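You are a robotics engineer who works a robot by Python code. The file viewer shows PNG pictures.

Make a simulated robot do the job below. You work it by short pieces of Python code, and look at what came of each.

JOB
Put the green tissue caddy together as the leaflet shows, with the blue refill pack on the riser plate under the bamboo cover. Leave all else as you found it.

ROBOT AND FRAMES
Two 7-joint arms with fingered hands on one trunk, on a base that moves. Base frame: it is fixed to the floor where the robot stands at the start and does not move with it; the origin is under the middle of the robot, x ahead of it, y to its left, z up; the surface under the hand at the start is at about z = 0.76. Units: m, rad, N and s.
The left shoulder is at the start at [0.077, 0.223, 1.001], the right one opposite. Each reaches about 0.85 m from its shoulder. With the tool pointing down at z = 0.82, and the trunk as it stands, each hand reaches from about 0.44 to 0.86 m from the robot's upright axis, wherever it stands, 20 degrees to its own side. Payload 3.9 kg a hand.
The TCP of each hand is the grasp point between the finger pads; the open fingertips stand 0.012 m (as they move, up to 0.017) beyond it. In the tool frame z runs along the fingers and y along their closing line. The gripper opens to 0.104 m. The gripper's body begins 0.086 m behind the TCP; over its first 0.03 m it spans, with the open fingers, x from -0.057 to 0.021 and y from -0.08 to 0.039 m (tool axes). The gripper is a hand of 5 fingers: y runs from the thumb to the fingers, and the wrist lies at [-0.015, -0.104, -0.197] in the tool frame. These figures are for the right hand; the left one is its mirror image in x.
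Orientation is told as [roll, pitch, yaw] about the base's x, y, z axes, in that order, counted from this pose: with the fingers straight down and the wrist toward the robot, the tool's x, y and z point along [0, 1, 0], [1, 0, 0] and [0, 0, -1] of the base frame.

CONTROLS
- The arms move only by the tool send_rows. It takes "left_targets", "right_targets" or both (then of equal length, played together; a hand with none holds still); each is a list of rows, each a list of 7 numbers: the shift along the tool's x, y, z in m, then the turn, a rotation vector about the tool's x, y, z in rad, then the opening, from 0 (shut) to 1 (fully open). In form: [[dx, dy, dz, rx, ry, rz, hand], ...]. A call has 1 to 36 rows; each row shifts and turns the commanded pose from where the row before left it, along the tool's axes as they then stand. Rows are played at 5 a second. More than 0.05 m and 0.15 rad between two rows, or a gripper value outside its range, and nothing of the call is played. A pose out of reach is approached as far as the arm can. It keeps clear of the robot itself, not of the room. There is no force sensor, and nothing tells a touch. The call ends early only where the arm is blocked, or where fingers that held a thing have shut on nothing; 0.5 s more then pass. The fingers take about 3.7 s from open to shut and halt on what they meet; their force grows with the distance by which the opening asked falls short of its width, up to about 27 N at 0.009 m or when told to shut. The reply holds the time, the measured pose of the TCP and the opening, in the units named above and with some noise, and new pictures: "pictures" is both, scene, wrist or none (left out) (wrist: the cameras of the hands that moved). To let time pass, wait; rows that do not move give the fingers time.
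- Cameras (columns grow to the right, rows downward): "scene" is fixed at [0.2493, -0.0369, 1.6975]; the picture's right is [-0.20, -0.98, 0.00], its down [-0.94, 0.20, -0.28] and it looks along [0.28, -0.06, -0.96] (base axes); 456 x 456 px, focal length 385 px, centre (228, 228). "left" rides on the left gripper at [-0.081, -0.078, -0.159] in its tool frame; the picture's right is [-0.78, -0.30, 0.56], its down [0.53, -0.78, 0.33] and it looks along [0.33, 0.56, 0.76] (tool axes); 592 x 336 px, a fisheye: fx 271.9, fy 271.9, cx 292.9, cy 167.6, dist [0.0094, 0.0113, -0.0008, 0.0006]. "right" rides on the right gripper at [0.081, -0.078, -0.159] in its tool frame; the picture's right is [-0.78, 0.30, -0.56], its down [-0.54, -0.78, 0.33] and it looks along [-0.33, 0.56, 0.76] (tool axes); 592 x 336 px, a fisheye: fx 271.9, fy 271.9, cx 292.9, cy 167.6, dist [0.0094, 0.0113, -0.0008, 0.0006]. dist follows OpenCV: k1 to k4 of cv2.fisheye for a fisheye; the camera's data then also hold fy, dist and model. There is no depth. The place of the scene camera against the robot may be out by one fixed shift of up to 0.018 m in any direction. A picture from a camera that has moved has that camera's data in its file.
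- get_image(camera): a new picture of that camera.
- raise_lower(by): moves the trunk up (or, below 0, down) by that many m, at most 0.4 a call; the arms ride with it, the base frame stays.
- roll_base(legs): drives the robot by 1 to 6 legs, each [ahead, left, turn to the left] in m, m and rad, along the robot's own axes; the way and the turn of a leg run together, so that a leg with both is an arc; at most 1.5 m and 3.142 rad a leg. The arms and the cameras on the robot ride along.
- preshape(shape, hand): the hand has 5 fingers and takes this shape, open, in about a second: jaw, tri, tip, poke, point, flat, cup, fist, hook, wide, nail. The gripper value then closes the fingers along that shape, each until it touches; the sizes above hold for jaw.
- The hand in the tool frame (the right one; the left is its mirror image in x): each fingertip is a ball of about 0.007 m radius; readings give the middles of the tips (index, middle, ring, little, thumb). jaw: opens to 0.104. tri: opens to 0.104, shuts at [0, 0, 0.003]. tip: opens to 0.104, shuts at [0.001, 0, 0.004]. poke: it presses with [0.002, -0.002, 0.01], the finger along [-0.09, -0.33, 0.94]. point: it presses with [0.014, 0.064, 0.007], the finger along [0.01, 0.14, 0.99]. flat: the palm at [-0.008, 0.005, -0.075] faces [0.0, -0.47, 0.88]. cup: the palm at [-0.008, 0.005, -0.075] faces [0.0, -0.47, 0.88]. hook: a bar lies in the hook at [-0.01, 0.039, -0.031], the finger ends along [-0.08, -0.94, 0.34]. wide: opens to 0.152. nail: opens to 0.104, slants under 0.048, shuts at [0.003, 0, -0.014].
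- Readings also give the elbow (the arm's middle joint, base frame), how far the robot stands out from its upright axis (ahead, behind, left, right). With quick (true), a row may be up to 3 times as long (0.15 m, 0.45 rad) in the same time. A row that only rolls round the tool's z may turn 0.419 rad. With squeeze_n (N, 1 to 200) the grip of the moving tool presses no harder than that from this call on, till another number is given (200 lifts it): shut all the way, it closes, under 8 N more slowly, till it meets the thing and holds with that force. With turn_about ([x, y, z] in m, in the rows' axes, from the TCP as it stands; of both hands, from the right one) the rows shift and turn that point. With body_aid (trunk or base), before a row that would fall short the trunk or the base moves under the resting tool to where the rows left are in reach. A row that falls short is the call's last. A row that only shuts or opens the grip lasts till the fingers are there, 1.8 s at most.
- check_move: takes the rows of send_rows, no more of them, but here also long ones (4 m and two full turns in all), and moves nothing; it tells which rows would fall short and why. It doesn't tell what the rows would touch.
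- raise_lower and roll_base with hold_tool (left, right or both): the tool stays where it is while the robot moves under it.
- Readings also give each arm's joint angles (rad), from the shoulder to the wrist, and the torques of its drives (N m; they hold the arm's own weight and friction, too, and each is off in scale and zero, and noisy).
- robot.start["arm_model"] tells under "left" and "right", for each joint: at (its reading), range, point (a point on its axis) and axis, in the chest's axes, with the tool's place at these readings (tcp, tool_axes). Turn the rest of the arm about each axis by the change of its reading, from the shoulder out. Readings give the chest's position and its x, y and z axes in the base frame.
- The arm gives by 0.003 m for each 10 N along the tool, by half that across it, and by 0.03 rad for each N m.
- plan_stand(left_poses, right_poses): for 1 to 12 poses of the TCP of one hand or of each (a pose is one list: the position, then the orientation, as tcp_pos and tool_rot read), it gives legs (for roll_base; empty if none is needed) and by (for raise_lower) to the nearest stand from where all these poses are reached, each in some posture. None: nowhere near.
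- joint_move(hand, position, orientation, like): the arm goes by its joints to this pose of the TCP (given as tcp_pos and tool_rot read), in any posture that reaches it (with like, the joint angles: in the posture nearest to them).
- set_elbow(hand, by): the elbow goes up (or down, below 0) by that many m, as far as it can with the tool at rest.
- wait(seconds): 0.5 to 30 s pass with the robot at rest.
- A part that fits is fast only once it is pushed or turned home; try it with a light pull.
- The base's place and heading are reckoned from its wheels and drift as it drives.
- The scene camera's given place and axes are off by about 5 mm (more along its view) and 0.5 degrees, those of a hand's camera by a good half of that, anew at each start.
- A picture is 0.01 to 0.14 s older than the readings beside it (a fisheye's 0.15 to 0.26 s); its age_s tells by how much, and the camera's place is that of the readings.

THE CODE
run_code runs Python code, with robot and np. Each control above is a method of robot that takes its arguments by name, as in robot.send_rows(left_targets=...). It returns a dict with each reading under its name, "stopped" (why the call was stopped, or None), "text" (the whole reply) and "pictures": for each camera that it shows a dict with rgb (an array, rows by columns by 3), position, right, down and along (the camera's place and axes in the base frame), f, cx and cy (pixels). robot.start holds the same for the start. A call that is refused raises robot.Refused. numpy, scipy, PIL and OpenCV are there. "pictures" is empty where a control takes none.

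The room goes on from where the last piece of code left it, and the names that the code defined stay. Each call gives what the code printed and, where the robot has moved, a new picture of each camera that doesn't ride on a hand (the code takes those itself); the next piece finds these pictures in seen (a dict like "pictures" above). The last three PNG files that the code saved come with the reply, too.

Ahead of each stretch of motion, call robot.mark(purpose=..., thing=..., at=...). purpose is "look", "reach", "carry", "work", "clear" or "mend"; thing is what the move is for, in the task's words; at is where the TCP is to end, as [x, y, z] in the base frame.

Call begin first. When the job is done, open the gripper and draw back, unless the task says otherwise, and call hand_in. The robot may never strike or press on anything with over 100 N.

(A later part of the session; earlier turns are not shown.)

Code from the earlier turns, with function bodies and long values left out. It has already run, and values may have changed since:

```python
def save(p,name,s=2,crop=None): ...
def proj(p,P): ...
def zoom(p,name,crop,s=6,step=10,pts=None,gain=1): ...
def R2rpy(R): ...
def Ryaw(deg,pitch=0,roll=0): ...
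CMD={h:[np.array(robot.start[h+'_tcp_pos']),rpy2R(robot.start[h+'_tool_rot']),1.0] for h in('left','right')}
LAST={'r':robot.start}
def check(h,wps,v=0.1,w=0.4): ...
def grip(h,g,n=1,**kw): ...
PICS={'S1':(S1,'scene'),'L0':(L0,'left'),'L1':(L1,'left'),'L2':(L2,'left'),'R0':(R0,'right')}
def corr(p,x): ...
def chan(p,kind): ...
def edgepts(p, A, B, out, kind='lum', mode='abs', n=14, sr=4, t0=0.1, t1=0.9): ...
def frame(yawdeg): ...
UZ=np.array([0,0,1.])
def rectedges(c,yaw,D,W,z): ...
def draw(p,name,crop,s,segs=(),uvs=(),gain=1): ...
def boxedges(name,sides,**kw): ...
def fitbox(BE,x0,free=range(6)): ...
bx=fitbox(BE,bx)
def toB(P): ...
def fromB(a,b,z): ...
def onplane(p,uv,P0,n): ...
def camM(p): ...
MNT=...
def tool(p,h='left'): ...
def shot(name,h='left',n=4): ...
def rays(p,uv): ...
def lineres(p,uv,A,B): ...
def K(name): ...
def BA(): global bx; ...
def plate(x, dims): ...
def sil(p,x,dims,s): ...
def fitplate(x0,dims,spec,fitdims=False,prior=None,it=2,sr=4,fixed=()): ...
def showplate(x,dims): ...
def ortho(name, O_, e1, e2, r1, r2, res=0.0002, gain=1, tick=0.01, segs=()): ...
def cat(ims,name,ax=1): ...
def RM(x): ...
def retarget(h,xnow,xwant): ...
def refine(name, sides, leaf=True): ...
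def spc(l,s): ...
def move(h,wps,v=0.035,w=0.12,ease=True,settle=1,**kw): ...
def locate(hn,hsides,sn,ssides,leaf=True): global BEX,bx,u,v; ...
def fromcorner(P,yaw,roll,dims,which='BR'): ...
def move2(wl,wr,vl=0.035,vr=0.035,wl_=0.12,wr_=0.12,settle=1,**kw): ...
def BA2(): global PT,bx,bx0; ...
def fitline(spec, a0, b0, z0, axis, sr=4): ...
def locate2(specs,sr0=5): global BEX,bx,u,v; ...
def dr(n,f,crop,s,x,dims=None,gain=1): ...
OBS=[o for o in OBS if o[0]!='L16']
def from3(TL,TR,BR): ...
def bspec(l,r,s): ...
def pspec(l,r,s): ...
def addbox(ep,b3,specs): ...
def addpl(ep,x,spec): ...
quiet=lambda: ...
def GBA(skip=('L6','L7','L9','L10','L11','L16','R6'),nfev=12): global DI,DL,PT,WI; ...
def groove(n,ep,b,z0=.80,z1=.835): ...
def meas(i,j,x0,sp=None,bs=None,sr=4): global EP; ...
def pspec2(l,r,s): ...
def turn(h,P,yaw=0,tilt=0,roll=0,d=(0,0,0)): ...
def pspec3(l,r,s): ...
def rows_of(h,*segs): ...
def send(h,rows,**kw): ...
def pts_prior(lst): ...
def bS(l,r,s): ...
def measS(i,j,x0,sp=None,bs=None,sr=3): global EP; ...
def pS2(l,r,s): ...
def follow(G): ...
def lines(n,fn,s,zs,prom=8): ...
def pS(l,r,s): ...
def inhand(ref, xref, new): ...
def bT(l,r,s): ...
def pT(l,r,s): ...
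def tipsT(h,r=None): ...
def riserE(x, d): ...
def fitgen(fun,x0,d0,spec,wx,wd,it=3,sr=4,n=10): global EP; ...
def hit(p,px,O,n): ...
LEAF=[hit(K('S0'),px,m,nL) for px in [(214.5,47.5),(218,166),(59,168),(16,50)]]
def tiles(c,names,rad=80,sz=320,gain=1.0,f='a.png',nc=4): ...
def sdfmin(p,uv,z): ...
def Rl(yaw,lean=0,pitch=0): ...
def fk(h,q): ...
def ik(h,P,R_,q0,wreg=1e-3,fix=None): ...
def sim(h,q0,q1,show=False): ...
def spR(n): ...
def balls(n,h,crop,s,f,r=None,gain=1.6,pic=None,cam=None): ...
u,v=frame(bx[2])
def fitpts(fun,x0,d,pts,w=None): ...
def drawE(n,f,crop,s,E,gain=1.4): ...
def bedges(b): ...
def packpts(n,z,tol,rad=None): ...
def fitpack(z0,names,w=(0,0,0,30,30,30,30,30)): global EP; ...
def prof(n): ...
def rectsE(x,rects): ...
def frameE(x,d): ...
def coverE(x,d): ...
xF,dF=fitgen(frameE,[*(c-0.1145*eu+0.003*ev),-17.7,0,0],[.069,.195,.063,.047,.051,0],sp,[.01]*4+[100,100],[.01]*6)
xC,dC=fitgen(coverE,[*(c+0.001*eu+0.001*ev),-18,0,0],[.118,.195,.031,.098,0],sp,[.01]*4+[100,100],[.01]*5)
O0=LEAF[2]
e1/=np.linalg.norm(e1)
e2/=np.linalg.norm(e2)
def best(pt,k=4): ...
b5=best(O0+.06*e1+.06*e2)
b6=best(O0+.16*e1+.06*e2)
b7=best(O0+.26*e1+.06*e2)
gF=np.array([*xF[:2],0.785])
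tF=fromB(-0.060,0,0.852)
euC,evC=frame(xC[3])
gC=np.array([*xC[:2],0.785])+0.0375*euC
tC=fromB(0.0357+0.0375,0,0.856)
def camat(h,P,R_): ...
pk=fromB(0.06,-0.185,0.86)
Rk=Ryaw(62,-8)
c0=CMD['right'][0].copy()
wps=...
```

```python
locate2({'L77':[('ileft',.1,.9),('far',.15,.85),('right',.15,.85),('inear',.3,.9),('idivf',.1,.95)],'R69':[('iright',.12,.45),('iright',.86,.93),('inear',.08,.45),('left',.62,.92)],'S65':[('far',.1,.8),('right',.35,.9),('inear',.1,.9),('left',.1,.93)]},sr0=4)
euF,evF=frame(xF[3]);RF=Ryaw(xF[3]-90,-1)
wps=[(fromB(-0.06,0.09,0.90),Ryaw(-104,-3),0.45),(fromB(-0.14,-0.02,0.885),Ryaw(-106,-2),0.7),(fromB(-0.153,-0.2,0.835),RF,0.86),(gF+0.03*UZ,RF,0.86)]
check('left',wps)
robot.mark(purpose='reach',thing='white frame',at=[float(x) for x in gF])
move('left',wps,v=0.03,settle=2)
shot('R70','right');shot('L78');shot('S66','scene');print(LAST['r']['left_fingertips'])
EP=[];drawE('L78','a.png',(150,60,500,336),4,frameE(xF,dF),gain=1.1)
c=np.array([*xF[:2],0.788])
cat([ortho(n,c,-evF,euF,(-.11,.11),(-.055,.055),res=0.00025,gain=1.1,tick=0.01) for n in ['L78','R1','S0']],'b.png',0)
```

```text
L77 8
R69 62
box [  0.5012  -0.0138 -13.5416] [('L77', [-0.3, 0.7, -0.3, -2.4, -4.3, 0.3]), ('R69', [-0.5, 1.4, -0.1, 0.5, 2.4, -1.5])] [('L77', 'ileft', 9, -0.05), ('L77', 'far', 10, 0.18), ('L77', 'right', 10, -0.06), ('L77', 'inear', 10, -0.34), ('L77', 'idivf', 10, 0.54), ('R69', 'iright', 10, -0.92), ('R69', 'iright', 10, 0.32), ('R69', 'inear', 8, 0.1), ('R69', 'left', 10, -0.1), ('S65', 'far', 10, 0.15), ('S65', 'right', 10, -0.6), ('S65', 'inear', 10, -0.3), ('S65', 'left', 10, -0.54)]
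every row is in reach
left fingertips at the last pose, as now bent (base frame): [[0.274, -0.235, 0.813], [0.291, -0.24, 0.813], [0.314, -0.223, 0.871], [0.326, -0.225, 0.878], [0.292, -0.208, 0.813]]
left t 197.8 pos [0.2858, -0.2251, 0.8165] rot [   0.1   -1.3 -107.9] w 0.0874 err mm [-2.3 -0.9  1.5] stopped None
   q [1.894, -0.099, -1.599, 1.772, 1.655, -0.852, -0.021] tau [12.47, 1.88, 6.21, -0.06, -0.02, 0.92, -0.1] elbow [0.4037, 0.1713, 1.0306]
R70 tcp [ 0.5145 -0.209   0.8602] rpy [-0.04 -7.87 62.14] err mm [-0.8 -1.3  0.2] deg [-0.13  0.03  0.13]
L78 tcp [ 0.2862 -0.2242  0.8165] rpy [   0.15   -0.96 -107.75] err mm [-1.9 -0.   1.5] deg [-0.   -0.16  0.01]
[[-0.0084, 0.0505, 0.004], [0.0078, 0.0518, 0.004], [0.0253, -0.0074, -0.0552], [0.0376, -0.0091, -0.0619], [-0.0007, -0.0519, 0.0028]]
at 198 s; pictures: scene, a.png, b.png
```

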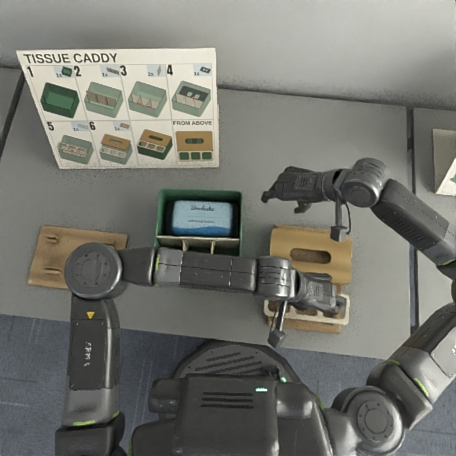

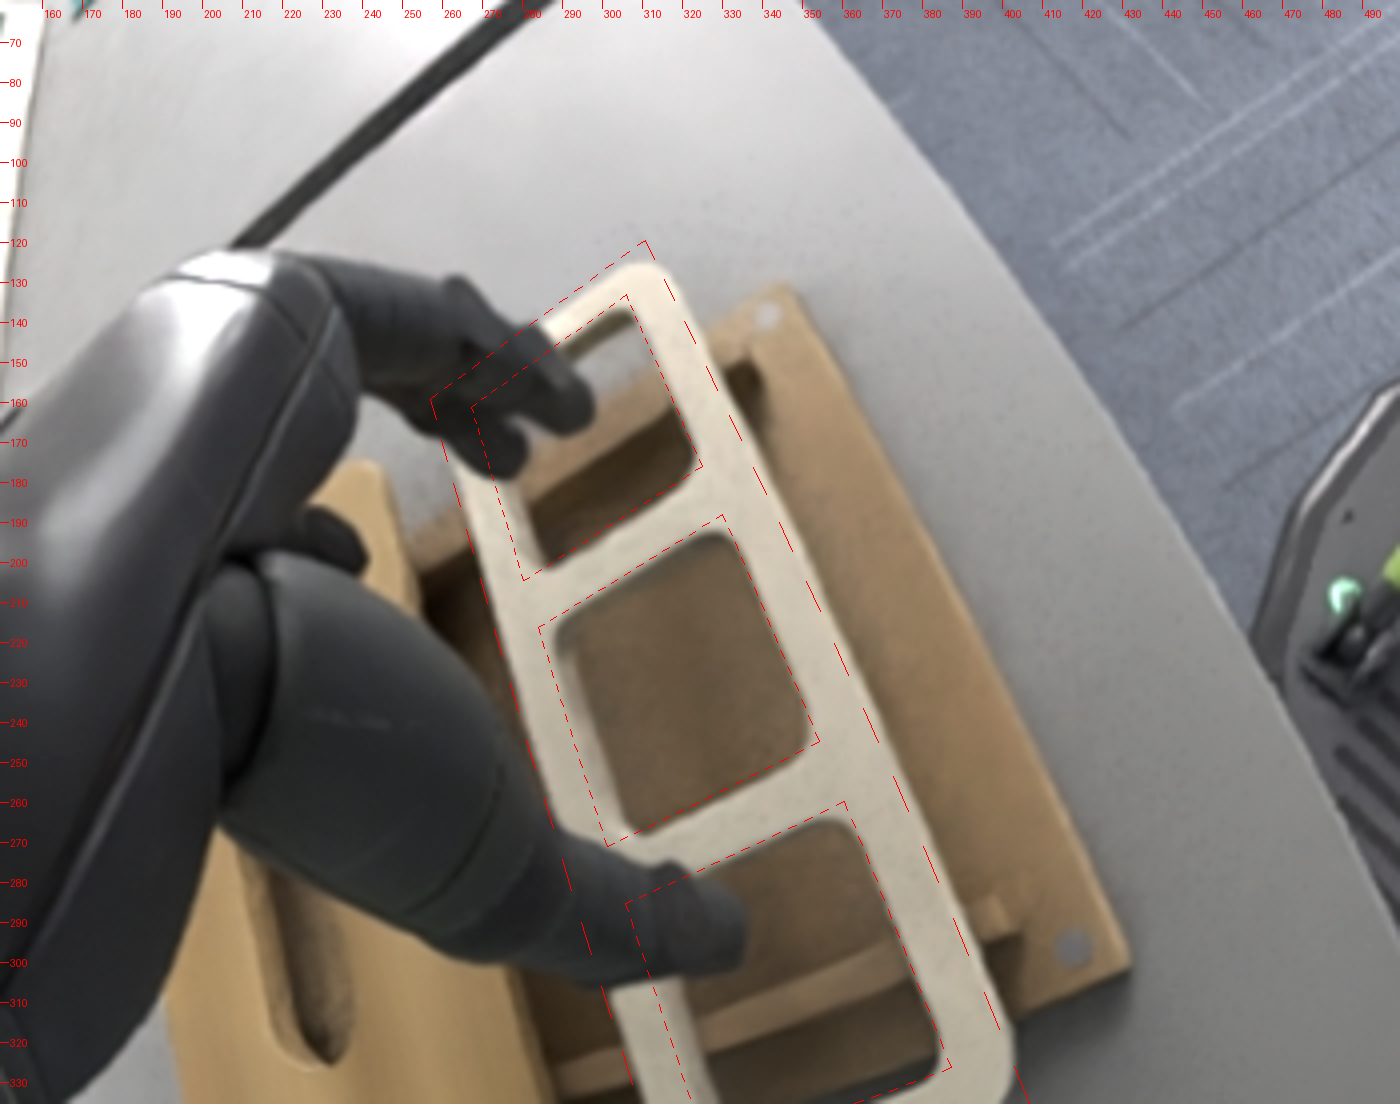

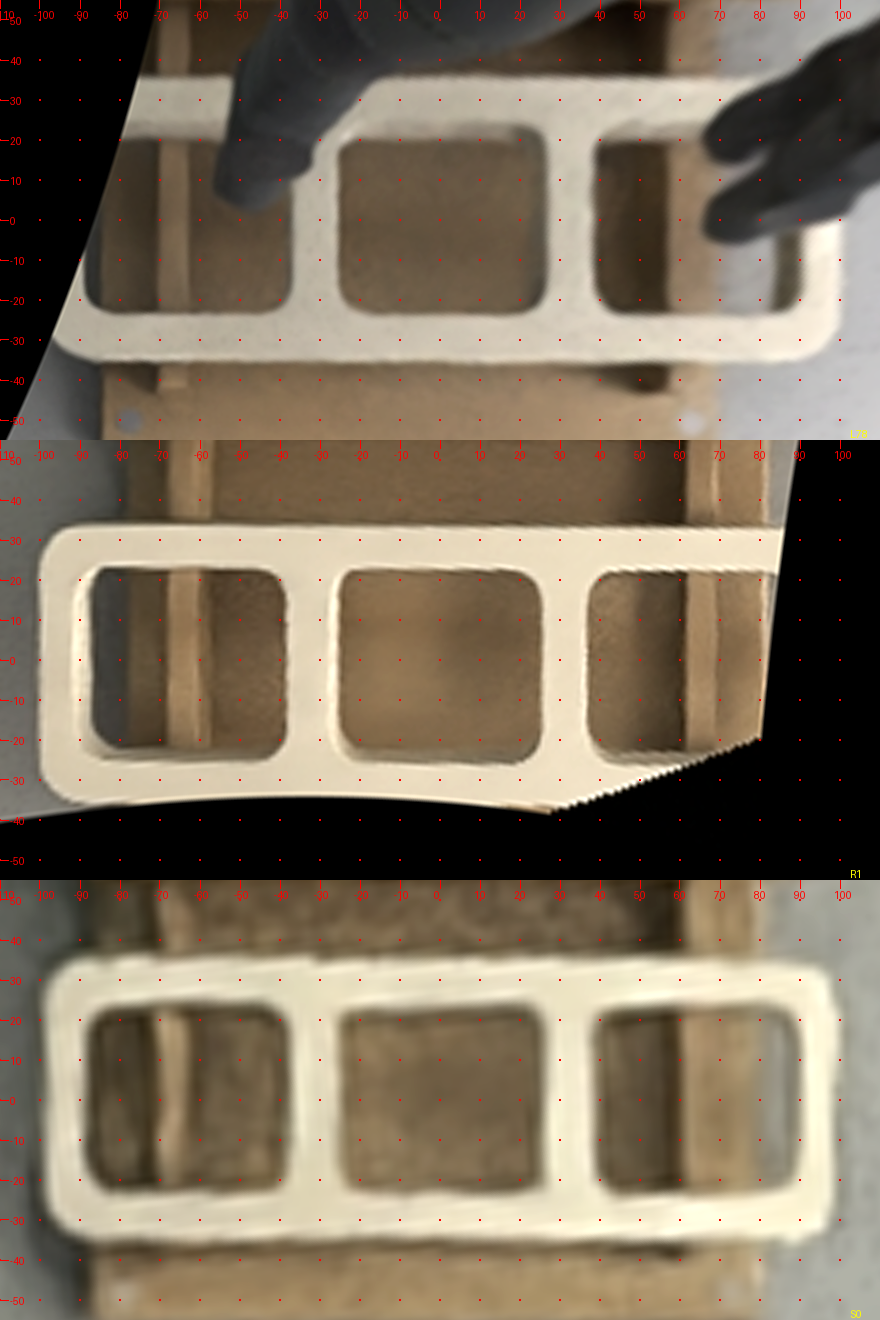

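```python
p=gF+0.0005*euF+0.0008*evF;p[2]=0.782
move('left',[(p+0.018*UZ,None,0.83),(p,None,None)],v=0.01,settle=0)
shot('L79')
grip('left',0.0,1,squeeze_n=10)
shot('L80');shot('R71','right')
cat([balls(n,'left',(200,90,420,336),3,'a.png',gain=1.2) for n in ['L79','L80']],'a.png');zoom(K('R71'),'b.png',(0,60,200,300),4)
```

```text
left t 199.3 pos [0.2888, -0.2231, 0.7849] rot [   0.1   -1.3 -107.9] w 0.0852 err mm [-0.   0.5  2.9] stopped None
   q [1.799, -0.093, -1.628, 1.77, 1.562, -0.85, -0.026] tau [12.83, 0.9, 6.34, 0.27, 0.07, 0.82, -0.08] elbow [0.4004, 0.1689, 0.9962]
L79 tcp [ 0.2885 -0.2225  0.7848] rpy [   0.14   -1.05 -107.91] err mm [-0.3  1.1  2.8] deg [-0.09 -0.12 -0.15]
left t 200.9 pos [0.2886, -0.2231, 0.785] rot [   0.1   -1.3 -107.9] w 0.0696 err mm [-0.2  0.5  3. ] stopped None
   q [1.799, -0.093, -1.628, 1.77, 1.562, -0.852, -0.024] tau [13.27, 0.21, 6.38, 0.06, 0.04, 0.83, -0.12] elbow [0.4004, 0.1689, 0.9962]
   tips [[-0.0086, 0.0414, 0.0035], [0.008, 0.0431, 0.0039], [0.0251, -0.0073, -0.0597], [0.036, -0.007, -0.0667], [-0.0004, -0.0417, 0.0032]]
L80 tcp [ 0.2883 -0.2225  0.7849] rpy [   0.15   -1.   -107.87] err mm [-0.5  1.1  2.9] deg [-0.05 -0.15 -0.11]
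R71 tcp [ 0.5143 -0.209   0.8599] rpy [-0.03 -7.87 62.12] err mm [-1.  -1.3 -0.1] deg [-0.13  0.04  0.12]
at 201 s; pictures: scene, a.png, b.png
```

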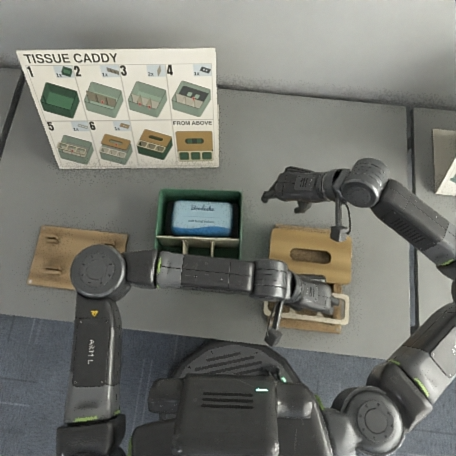

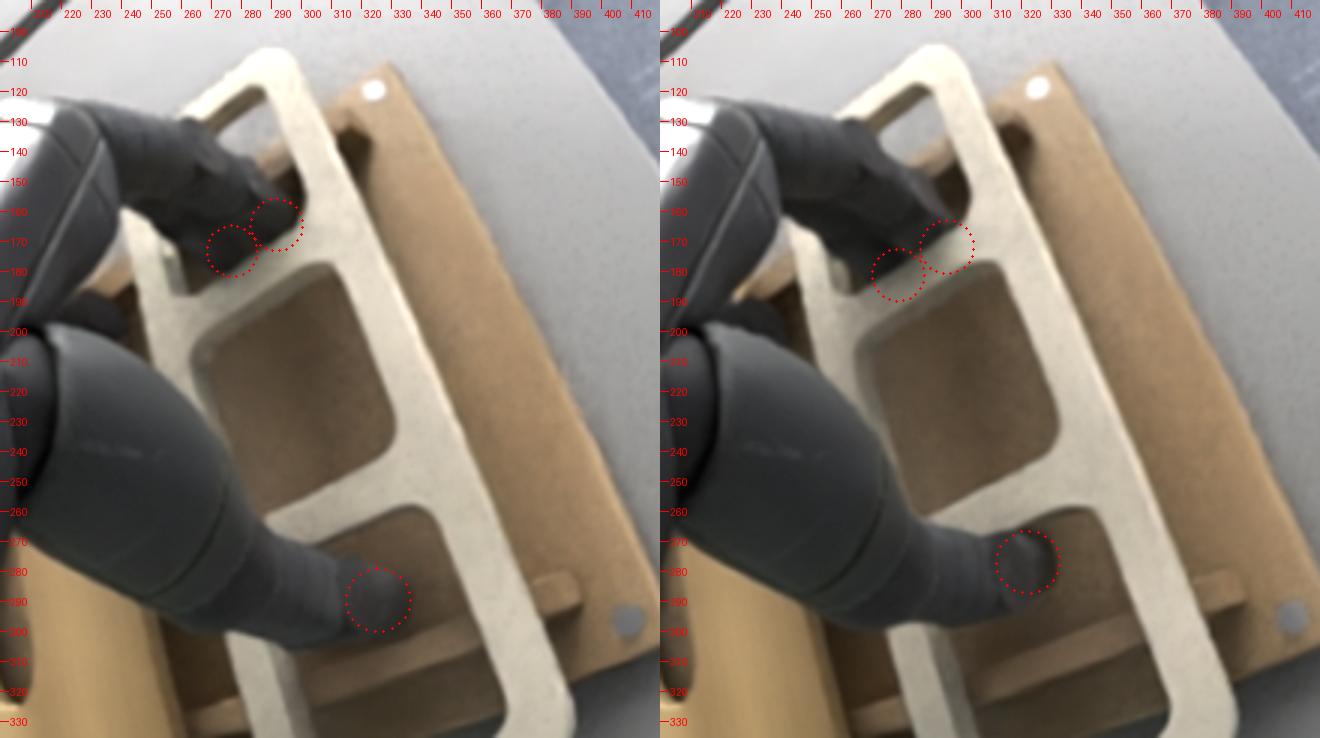

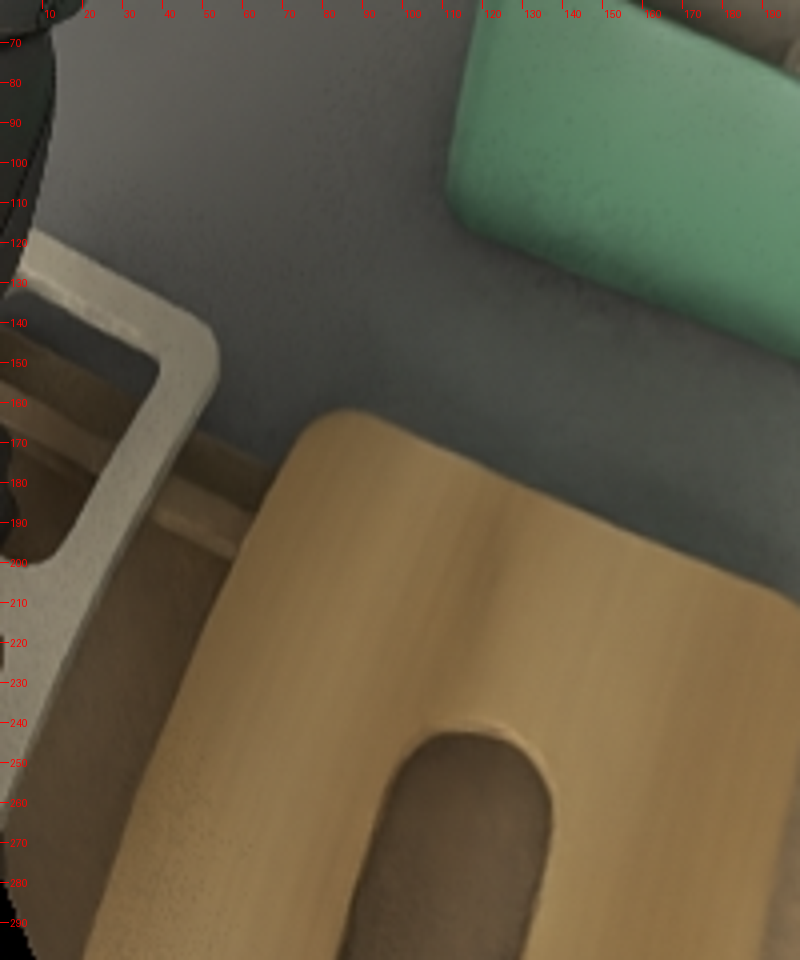

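```python
robot.mark(purpose='carry',thing='white frame',at=[float(x) for x in fromB(-0.06,0,0.853)])
c0=CMD['left'][0].copy()
move('left',[(c0+0.022*UZ,None,None)],v=0.008,settle=1)
shot('L81');shot('R72','right');shot('S67','scene');print(LAST['r']['left_fingertips'])
cat([balls(n,'left',(200,90,420,336),3,'a.png',gain=1.2) for n in ['L80','L81']],'a.png')
def spF(n): return [(n,'near',.08,.92,'blue','fall'),(n,'right',.45,.85,'rb','fall'),(n,'far',.53,.75,'blue','fall'),(n,'m_near',.2,.8,'blue','rise'),(n,'m_left',.2,.7,'blue','rise'),(n,'l_near',.2,.8,'blue','rise'),(n,'r_near',.55,.8,'blue','rise'),(n,'r_right',.5,.8,'blue','rise'),(n,'m_right',.2,.8,'blue','rise')]
for n in ['L79','L80','L81']:
    t,Rt=tool(PICS[n][0]);x,_=fitgen(frameE,[*(t+[-0.001,-0.001,0.007]),xF[3],0,0],dF,spF(n),[.01]*6,[100]*6);print(Rt.T@(x[:3]-t))
x81=x;drawE('L81','b.png',(200,90,420,336),4,frameE(x,dF),gain=1.1)
```

```text
left t 202.1 pos [0.2883, -0.225, 0.8066] rot [   0.2   -1.3 -107.9] w 0.0682 err mm [-0.5 -1.4  2.6] stopped None
   q [1.829, -0.094, -1.585, 1.772, 1.597, -0.885, -0.021] tau [13.27, 0.38, 6.7, -0.21, 0.14, 0.83, -0.16] elbow [0.404, 0.1708, 1.0101]
L81 tcp [ 0.2867 -0.2244  0.8065] rpy [   0.16   -1.08 -107.95] err mm [-2.2 -0.8  2.5] deg [-0.12 -0.12 -0.19]
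R72 tcp [ 0.5142 -0.209   0.8599] rpy [-0.03 -7.87 62.12] err mm [-1.  -1.3 -0.1] deg [-0.13  0.04  0.12]
[[-0.0086, 0.0414, 0.0035], [0.008, 0.0431, 0.0039], [0.0246, -0.0047, -0.0647], [0.037, -0.006, -0.0702], [-0.0009, -0.0422, 0.0033]]
pose [  0.2872  -0.2195   0.7986 -16.9537   2.6424   2.6292] dims [ 0.069   0.197   0.0626  0.0481  0.0505 -0.0005] sd [0.0003 0.0006 0.0011 0.2173 0.5264 0.4436 0.     0.     0.     0.     0.     0.    ]
[('L79', 'near', 10, -1.7), ('L79', 'right', 10, 0.72), ('L79', 'far', 6, 0.44), ('L79', 'm_near', 10, 0.34), ('L79', 'm_left', 10, -0.11), ('L79', 'l_near', 10, 0.18), ('L79', 'r_near', 10, 0.5), ('L79', 'r_right', 9, -0.39), ('L79', 'm_right', 10, -0.05)]
[-0.00212385 -0.00217539 -0.01386535]
pose [  0.286   -0.219    0.7989 -17.2136   2.7435   2.6755] dims [ 0.069   0.197   0.0626  0.0481  0.0505 -0.0005] sd [0.0003 0.0006 0.001  0.2092 0.5064 0.4304 0.     0.     0.     0.     0.     0.    ]
[('L80', 'near', 10, -1.64), ('L80', 'right', 10, 0.61), ('L80', 'far', 6, 0.4), ('L80', 'm_near', 10, 0.41), ('L80', 'm_left', 10, 0.04), ('L80', 'l_near', 10, 0.15), ('L80', 'r_near', 10, 0.41), ('L80', 'r_right', 9, -0.49), ('L80', 'm_right', 10, -0.12)]
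[-0.00318752 -0.00238822 -0.01404895]
pose [  0.2839  -0.2202   0.8213 -17.3728   2.927    2.4883] dims [ 0.069   0.197   0.0626  0.0481  0.0505 -0.0005] sd [0.0003 0.0006 0.001  0.1954 0.4826 0.3969 0.     0.     0.     0.     0.     0.    ]
[('L81', 'near', 10, -1.29), ('L81', 'right', 10, 0.59), ('L81', 'far', 7, 0.38), ('L81', 'm_near', 10, 0.66), ('L81', 'm_left', 10, -0.02), ('L81', 'l_near', 10, 0.02), ('L81', 'r_near', 10, 0.31), ('L81', 'r_right', 10, -0.42), ('L81', 'm_right', 10, -0.1)]
[-0.00387441 -0.00284606 -0.01483116]
at 202 s; pictures: scene, a.png, b.png
```

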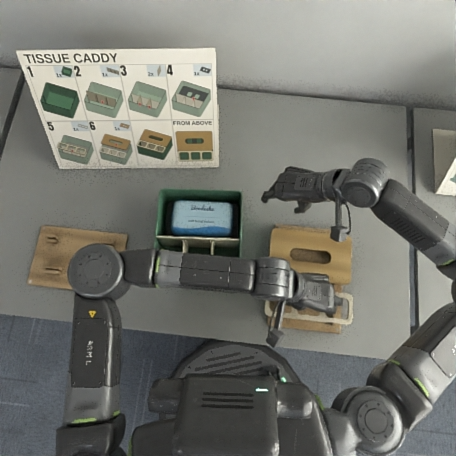

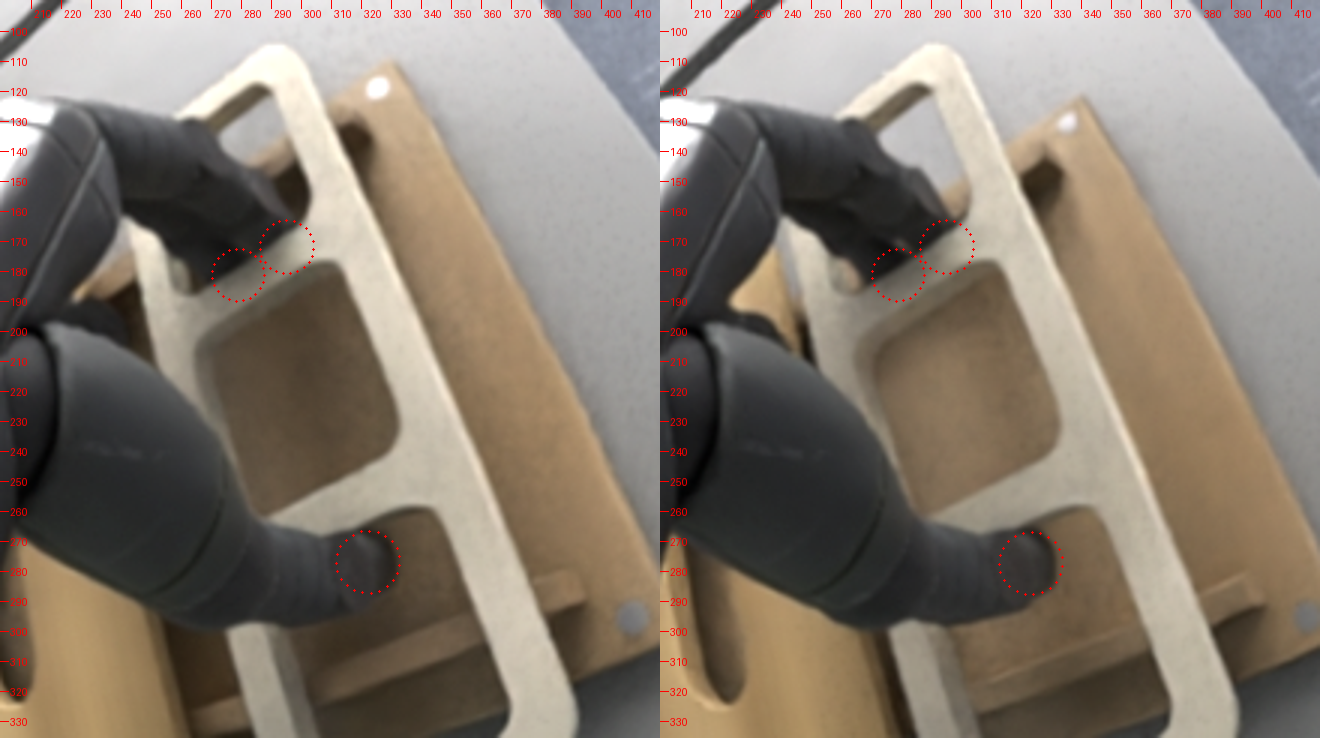

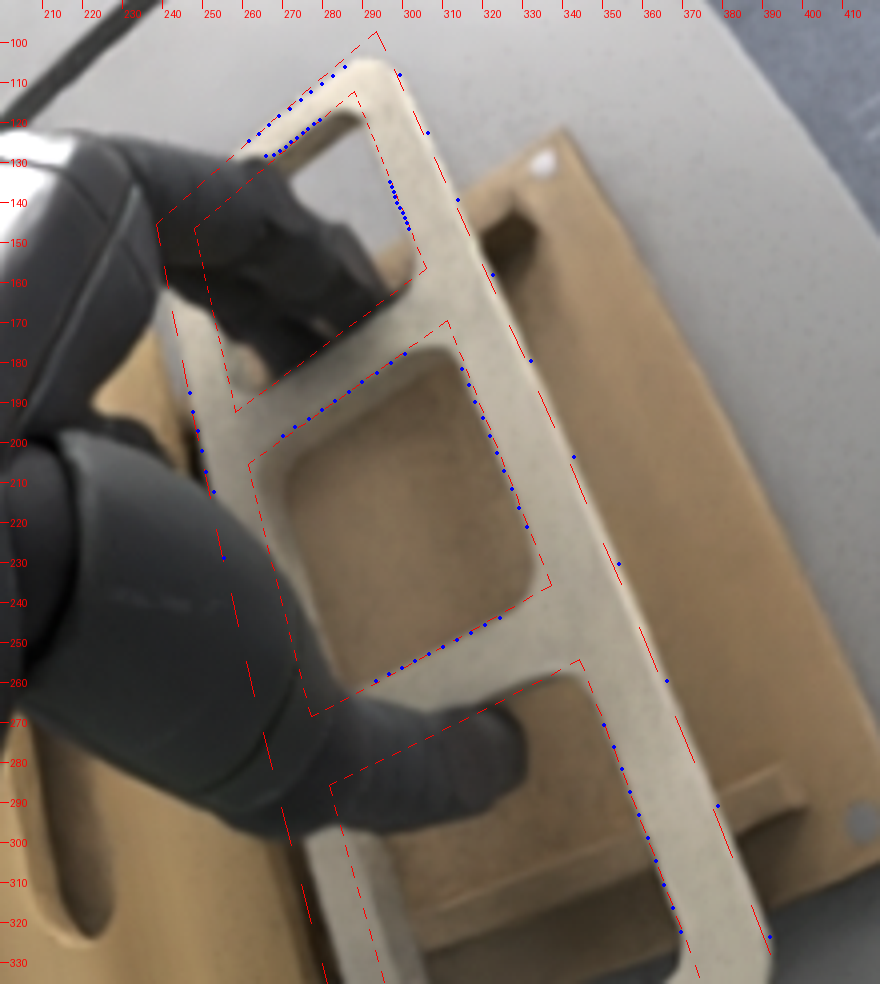

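```python
AF=-0.060
t,Rt=tool(L81)
xn=np.array([*(CMD['left'][0]+[-0.001,-0.0005,0.0025+0.0075]-0.0015*euF),-18.1,0.2,0])
xw=np.array([*fromB(AF,0,0.8555+0.005+0.018),bx[2],0,0])
p,R_=retarget('left',xn,xw);print(p,toB(p),np.degrees(R2rpy(R_)))
wps=[(fromB(-0.156,-0.2,0.832),None,None),(fromB(-0.152,-0.11,0.872),Ryaw(-106,-1),None),(fromB(-0.125,-0.05,0.888),None,None),(p+[-0.008,0,0.016],R_,None),(p,R_,None)]
move('left',wps,v=0.022,settle=2)
shot('L82');shot('R73','right');shot('S68','scene');print(LAST['r']['left_fingertips']);EP=[]
drawE('L82','a.png',(180,70,420,336),4,frameE(xw,dF),gain=1.1);drawE('R73','b.png',(100,0,260,110),7,frameE(xw,dF),gain=1.1);drawE('S68','c.png',(140,180,260,290),7,frameE(xw,dF),gain=1.1)
```

```text
[0.44532854 0.00049465 0.86850807] [-0.05766996  0.0007949   0.86850807] [   0.20002697   -1.00118867 -103.20286288]
left t 206.0 pos [0.4462, 0.0017, 0.8703] rot [   0.2   -1.1 -103.2] w 0.0682 err mm [0.9 1.2 1.8] stopped None
   q [1.813, 0.55, -1.37, 1.784, 1.974, -1.204, -0.595] tau [15.31, 1.18, 6.12, 0.13, 0.44, 0.79, -0.07] elbow [0.3627, 0.3799, 1.0107]
L82 tcp [0.4462 0.0018 0.8711] rpy [   0.23   -0.97 -103.17] err mm [0.9 1.3 2.6] deg [ 0.03 -0.03  0.03]
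R73 tcp [ 0.5142 -0.2089  0.86  ] rpy [-0.03 -7.86 62.12] err mm [-1.1 -1.2 -0. ] deg [-0.14  0.04  0.12]
[[-0.008, 0.0421, 0.0044], [0.008, 0.0431, 0.0039], [0.0246, -0.0047, -0.0647], [0.037, -0.006, -0.0702], [-0.0009, -0.0422, 0.0033]]
at 206 s; pictures: scene, a.png, b.png, c.png
```

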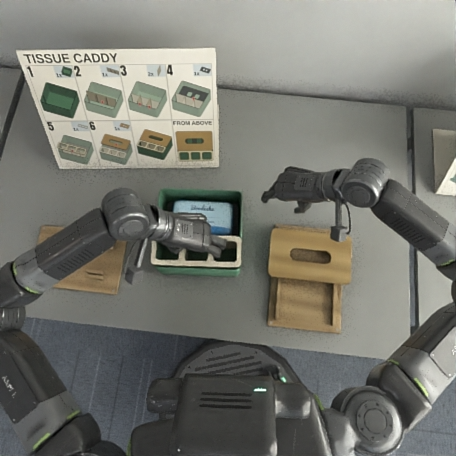

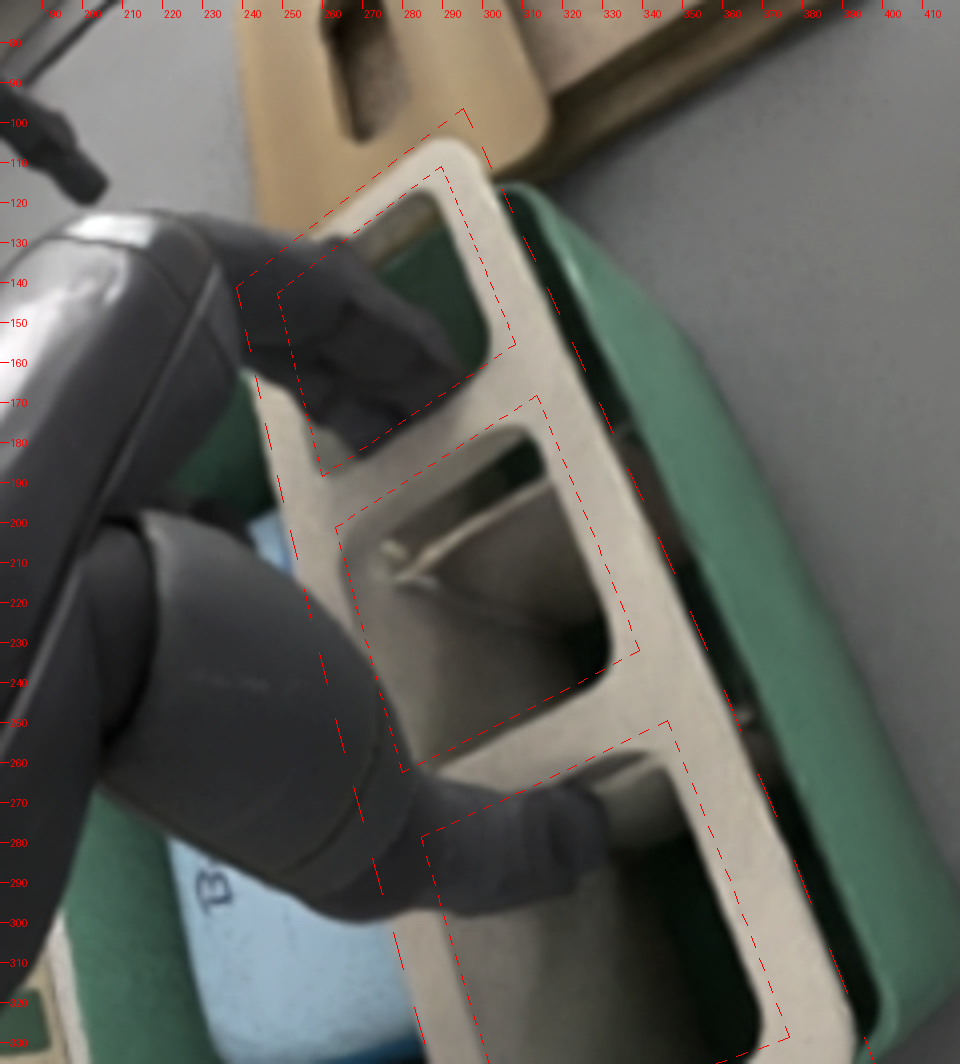

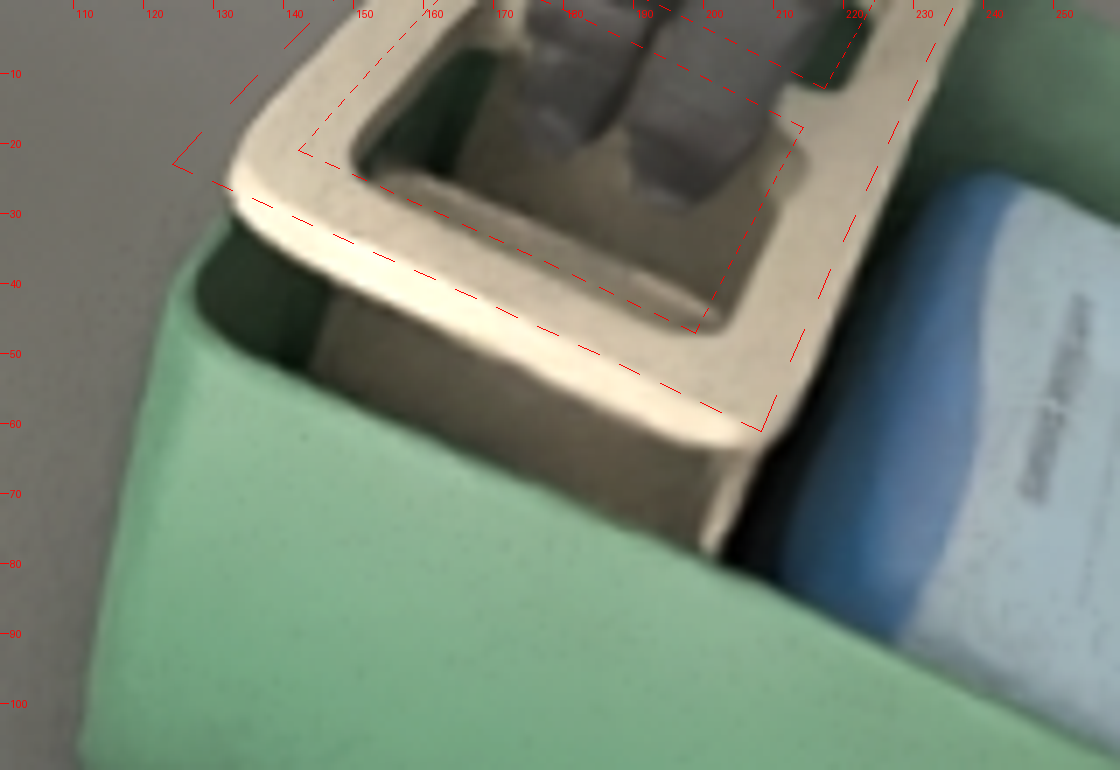

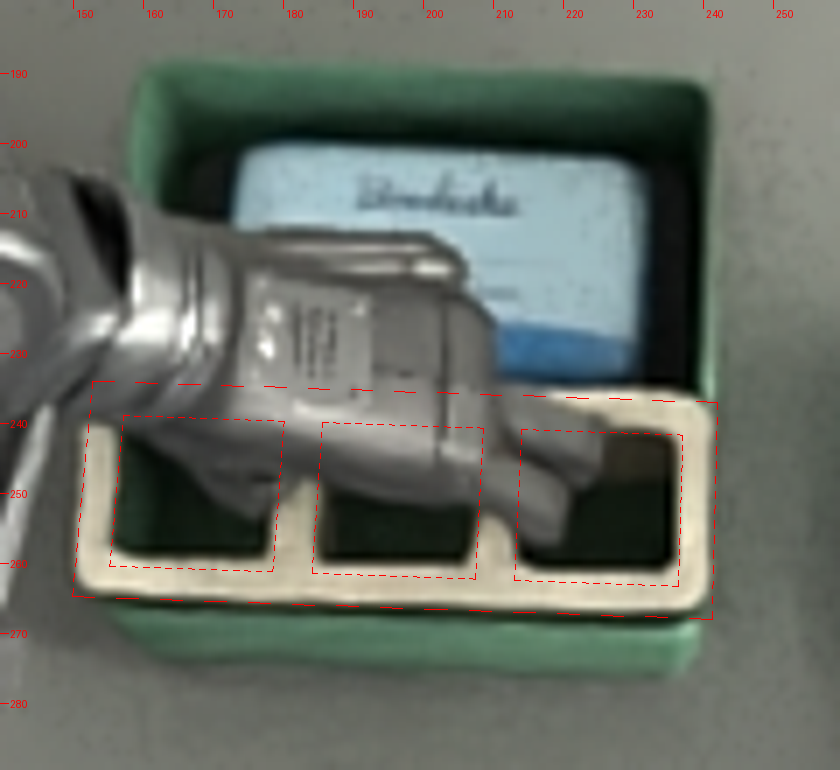

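```python
def frameE(x,d): return rectsE(x,[('',[0,0],d[0],d[1],0),('l',[d[5],d[2]],d[3],d[4],0),('m',[d[5],0],d[3],d[4],0),('r',[d[5],-d[2]],d[3],d[4],0),('B',[0,0],d[0],d[1],-d[6])])
dF=np.array([0.0692,0.1962,0.0626,0.048,0.051,0.0,0.005])
def bF(l,r,s): return {l:[('inear',.08,.28),('inear',.5,.62),('inear',.78,.92),('iright',.93,.95)],r:[('iright',.12,.55),('iright',.68,.9),('left',.8,.92)],s:[('far',.1,.8),('right',.1,.5),('inear',.1,.9),('left',.78,.93)]}
def sF(l,r,s): return [(l,'B_near',.08,.92,'red','fall'),(l,'right',.45,.85,'blue','fall'),(l,'far',.68,.78,'red','fall'),(l,'m_near',.2,.8,'red','rise'),(l,'m_left',.2,.7,'red','rise'),(l,'l_near',.2,.8,'red','rise'),(l,'r_near',.2,.8,'red','rise'),(l,'r_right',.55,.8,'red','rise'),(l,'m_right',.5,.8,'red','rise'),
 (r,'B_right',.2,.8,'red','fall'),(r,'far',.6,.92,'red','fall'),(r,'near',.08,.3,'red','fall'),(r,'r_right',.25,.8,'red','rise'),(s,'near',.1,.9,'red','fall'),(s,'right',.2,.8,'red','fall'),(s,'left',.2,.6,'red','fall'),(s,'far',.85,.92,'red','fall'),(s,'l_near',.2,.8,'red','rise'),(s,'m_near',.2,.8,'red','rise'),(s,'r_near',.2,.8,'red','rise'),(s,'r_right',.2,.8,'red','rise'),(s,'l_left',.2,.7,'red','rise')]
OBS.append(('L82','none',np.zeros(2),1));locate2(bF('L82','R73','S68'),sr0=4)
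x0=xw.copy();x0[:3]+=0.002*u+0.001*v
x82,d=fitgen(frameE,x0,dF,sF('L82','R73','S68'),[.01]*6,[3,3,5,3,3,3,1])
def showF(x,fun=None,d_=None):
    E=(fun or frameE)(x,dF if d_ is None else d_);print('centre',toB(x[:3]).round(4),'dyaw',round(x[3]-bx[2],2),[toB(E[k][0]).round(4).tolist() for k in('far','right','near','left')])
dF=d;showF(x82)
EP+=BEX
drawE('L82','a.png',(180,70,420,336),4,frameE(x82,dF),gain=1.1);drawE('R73','b.png',(100,0,260,110),7,{**frameE(x82,dF),'x':bedges(bx)['iright'],'y':bedges(bx)['inear'],'z':bedges(bx)['idivf']},gain=1.1)
```

```text
R73 63
box [  0.5001  -0.0138 -13.5405] [('L82', [0.2, -0.3, -0.1, 1.1, 0.4, -0.9]), ('R73', [-0.1, -0.2, 0.4, -0.2, 1.9, -1.4])] [('L82', 'inear', 10, -0.04), ('L82', 'inear', 10, 0.01), ('L82', 'inear', 10, -0.03), ('L82', 'iright', 4, 0.06), ('R73', 'iright', 10, -0.28), ('R73', 'iright', 10, -0.02), ('R73', 'left', 10, -0.19), ('S68', 'far', 10, -0.3), ('S68', 'right', 10, -0.67), ('S68', 'inear', 10, -0.38), ('S68', 'left', 10, -0.51)]
pose [  0.4455   0.0002   0.877  -13.0466   1.8185  -0.2271] dims [ 0.0693  0.1961  0.0626  0.0481  0.0521 -0.0002  0.0051] sd [0.0001 0.0001 0.0002 0.0878 0.3455 0.1658 0.0002 0.0003 0.0001 0.0003 0.0002 0.0002 0.0002]
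[('L82', 'B_near', 10, -0.09), ('L82', 'right', 10, -0.01), ('L82', 'far', 10, 0.2), ('L82', 'm_near', 10, -0.16), ('L82', 'm_left', 10, 0.01), ('L82', 'l_near', 10, -0.01), ('L82', 'r_near', 10, -0.12), ('L82', 'r_right', 10, -0.31), ('L82', 'm_right', 10, -0.29), ('R73', 'B_right', 10, -0.0), ('R73', 'far', 10, -0.2), ('R73', 'near', 4, 0.95), ('R73', 'r_right', 10, -0.1), ('S68', 'near', 10, -0.49), ('S68', 'right', 10, 0.49), ('S68', 'left', 10, -0.39), ('S68', 'far', 10, -0.3), ('S68', 'l_near', 10, 0.39), ('S68', 'm_near', 10, 0.34), ('S68', 'r_near', 10, 0.09), ('S68', 'r_right', 10, 0.6), ('S68', 'l_left', 10, 0.15)]
centre [-0.0563  0.0008  0.877 ] dyaw 0.49 [[-0.0226, 0.0991, 0.8755], [-0.0209, -0.097, 0.8763], [-0.0901, -0.0976, 0.8785], [-0.0918, 0.0985, 0.8777]]
at 206 s; pictures: a.png, b.png
```

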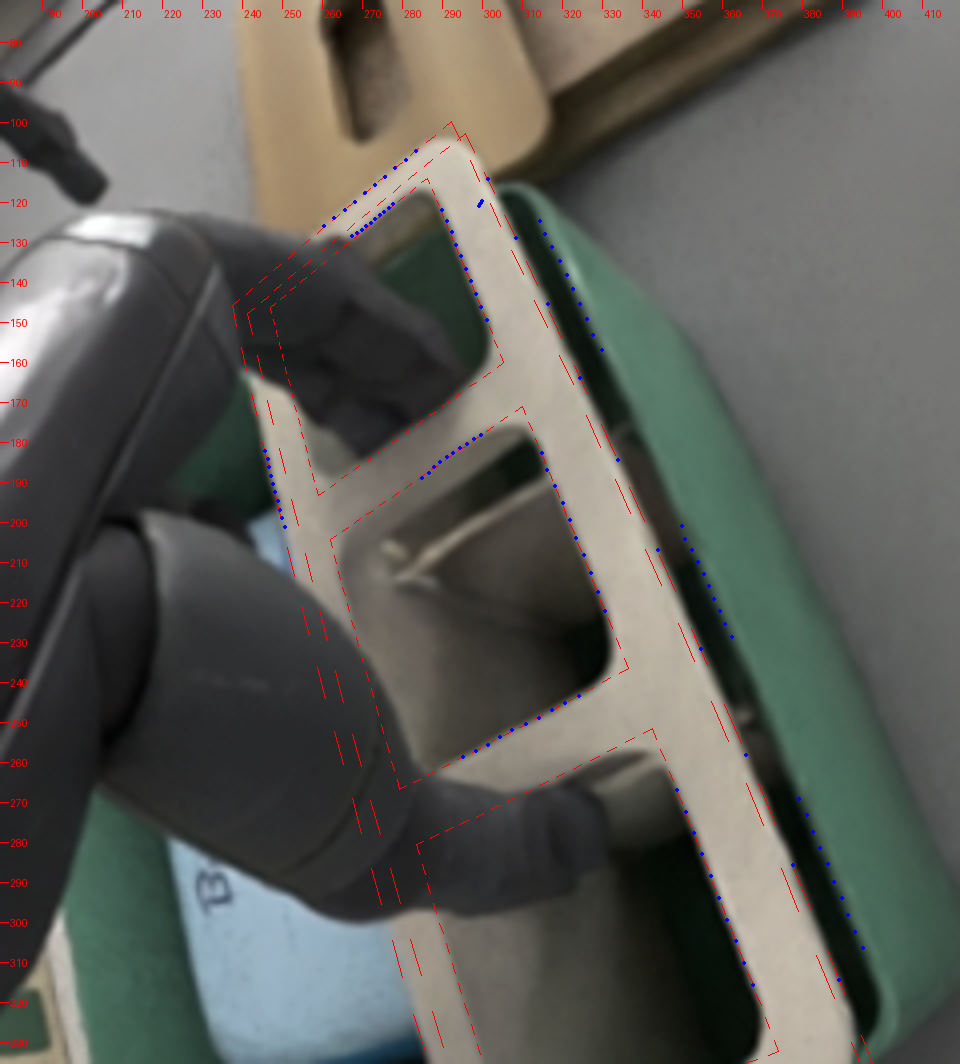

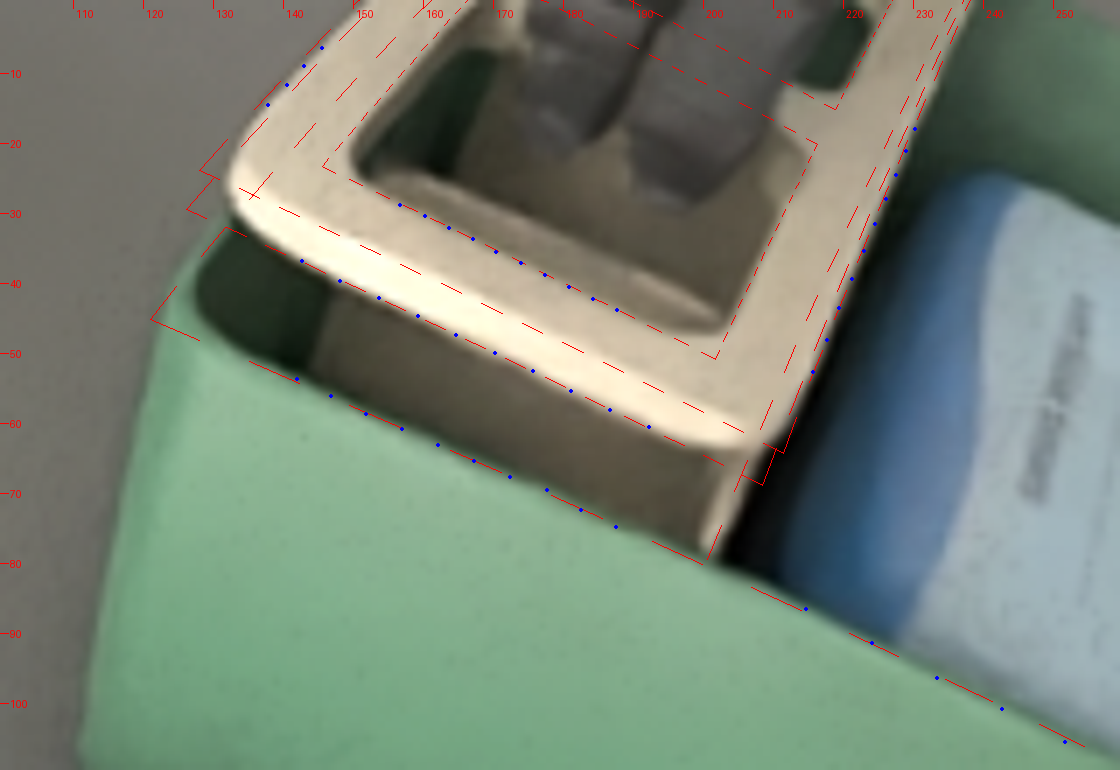

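```python
xw=np.array([*fromB(AF,0,0.8685),bx[2],0.6,0])
p,R_=retarget('left',x82,xw)
move('left',[(p+0.003*UZ,R_,None),(p,R_,None)],v=0.004,settle=2)
def measF(i,j,k,x0):
    global EP
    l,r,s='L%d'%i,'R%d'%j,'S%d'%k;shot(l);shot(r,'right');shot(s,'scene');OBS.append((l,'none',np.zeros(2),1))
    b=bF(l,r,s);b[l]=b[l][:3];locate2(b,sr0=2.5)
    x,_=fitgen(frameE,x0,dF,sF(l,r,s),[.01]*6,[100]*7,sr=3);showF(x);EP+=BEX
    drawE(l,'a.png',(180,70,420,336),4,frameE(x,dF),gain=1.1);drawE(r,'b.png',(100,0,260,110),7,{**frameE(x,dF),'x':bedges(bx)['iright']},gain=1.1);return x
x83=measF(83,74,69,xw)
```

```text
left t 207.3 pos [0.4422, 0.0, 0.863] rot [   1.3   -0.9 -103.6] w 0.0682 err mm [ 0.4 -0.6  3. ] stopped None
   q [1.799, 0.56, -1.377, 1.817, 1.946, -1.182, -0.593] tau [14.56, 0.66, 6.17, -0.24, 0.51, 0.71, -0.1] elbow [0.3661, 0.3829, 1.001]
L83 tcp [ 0.4419 -0.0005  0.8633] rpy [   1.37   -0.82 -103.62] err mm [ 0.1 -1.1  3.3] deg [-0.04  0.06  0.1 ]
R74 tcp [ 0.5142 -0.2089  0.8599] rpy [-0.03 -7.87 62.13] err mm [-1.  -1.2 -0.1] deg [-0.13  0.04  0.13]
R74 63
box [  0.5003  -0.0139 -13.6169] [('L83', [-0.9, 0.3, 0.1, -1.3, -3.5, -0.1]), ('R74', [-0.0, -0.2, 0.2, 0.1, 1.9, -1.6])] [('L83', 'inear', 6, -0.05), ('L83', 'inear', 10, -0.01), ('L83', 'inear', 10, 0.07), ('R74', 'iright', 10, -0.19), ('R74', 'iright', 10, -0.01), ('R74', 'left', 10, -0.21), ('S69', 'far', 10, -0.19), ('S69', 'right', 10, -0.7), ('S69', 'inear', 1, 1.97), ('S69', 'left', 10, -0.63)]
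pose [  0.4424  -0.0014   0.8716 -13.0814   1.0116   0.8734] dims [ 0.0693  0.1961  0.0626  0.0481  0.0521 -0.0002  0.0051] sd [0.0001 0.0001 0.0002 0.0972 0.2528 0.1667 0.     0.     0.     0.     0.     0.     0.    ]
[('L83', 'B_near', 10, 0.65), ('L83', 'right', 10, -0.22), ('L83', 'far', 10, -0.09), ('L83', 'm_near', 10, 0.03), ('L83', 'm_left', 10, -0.08), ('L83', 'l_near', 10, -0.02), ('L83', 'r_near', 10, 0.2), ('L83', 'r_right', 10, -0.57), ('L83', 'm_right', 10, 0.2), ('R74', 'B_right', 10, -0.06), ('R74', 'near', 7, 0.27), ('R74', 'r_right', 10, -0.6), ('S69', 'near', 10, -1.16), ('S69', 'right', 10, 0.53), ('S69', 'left', 10, -0.58), ('S69', 'far', 10, 0.57), ('S69', 'l_near', 10, -0.49), ('S69', 'm_near', 10, -0.75), ('S69', 'r_near', 10, -0.91), ('S69', 'r_right', 10, 0.88), ('S69', 'l_left', 10, 0.05)]
centre [-0.0593 -0.0015  0.8716] dyaw 0.54 [[-0.0255, 0.0969, 0.8725], [-0.0237, -0.0992, 0.8695], [-0.093, -0.0999, 0.8707], [-0.0948, 0.0962, 0.8737]]
at 207 s; pictures: scene, a.png, b.png
```

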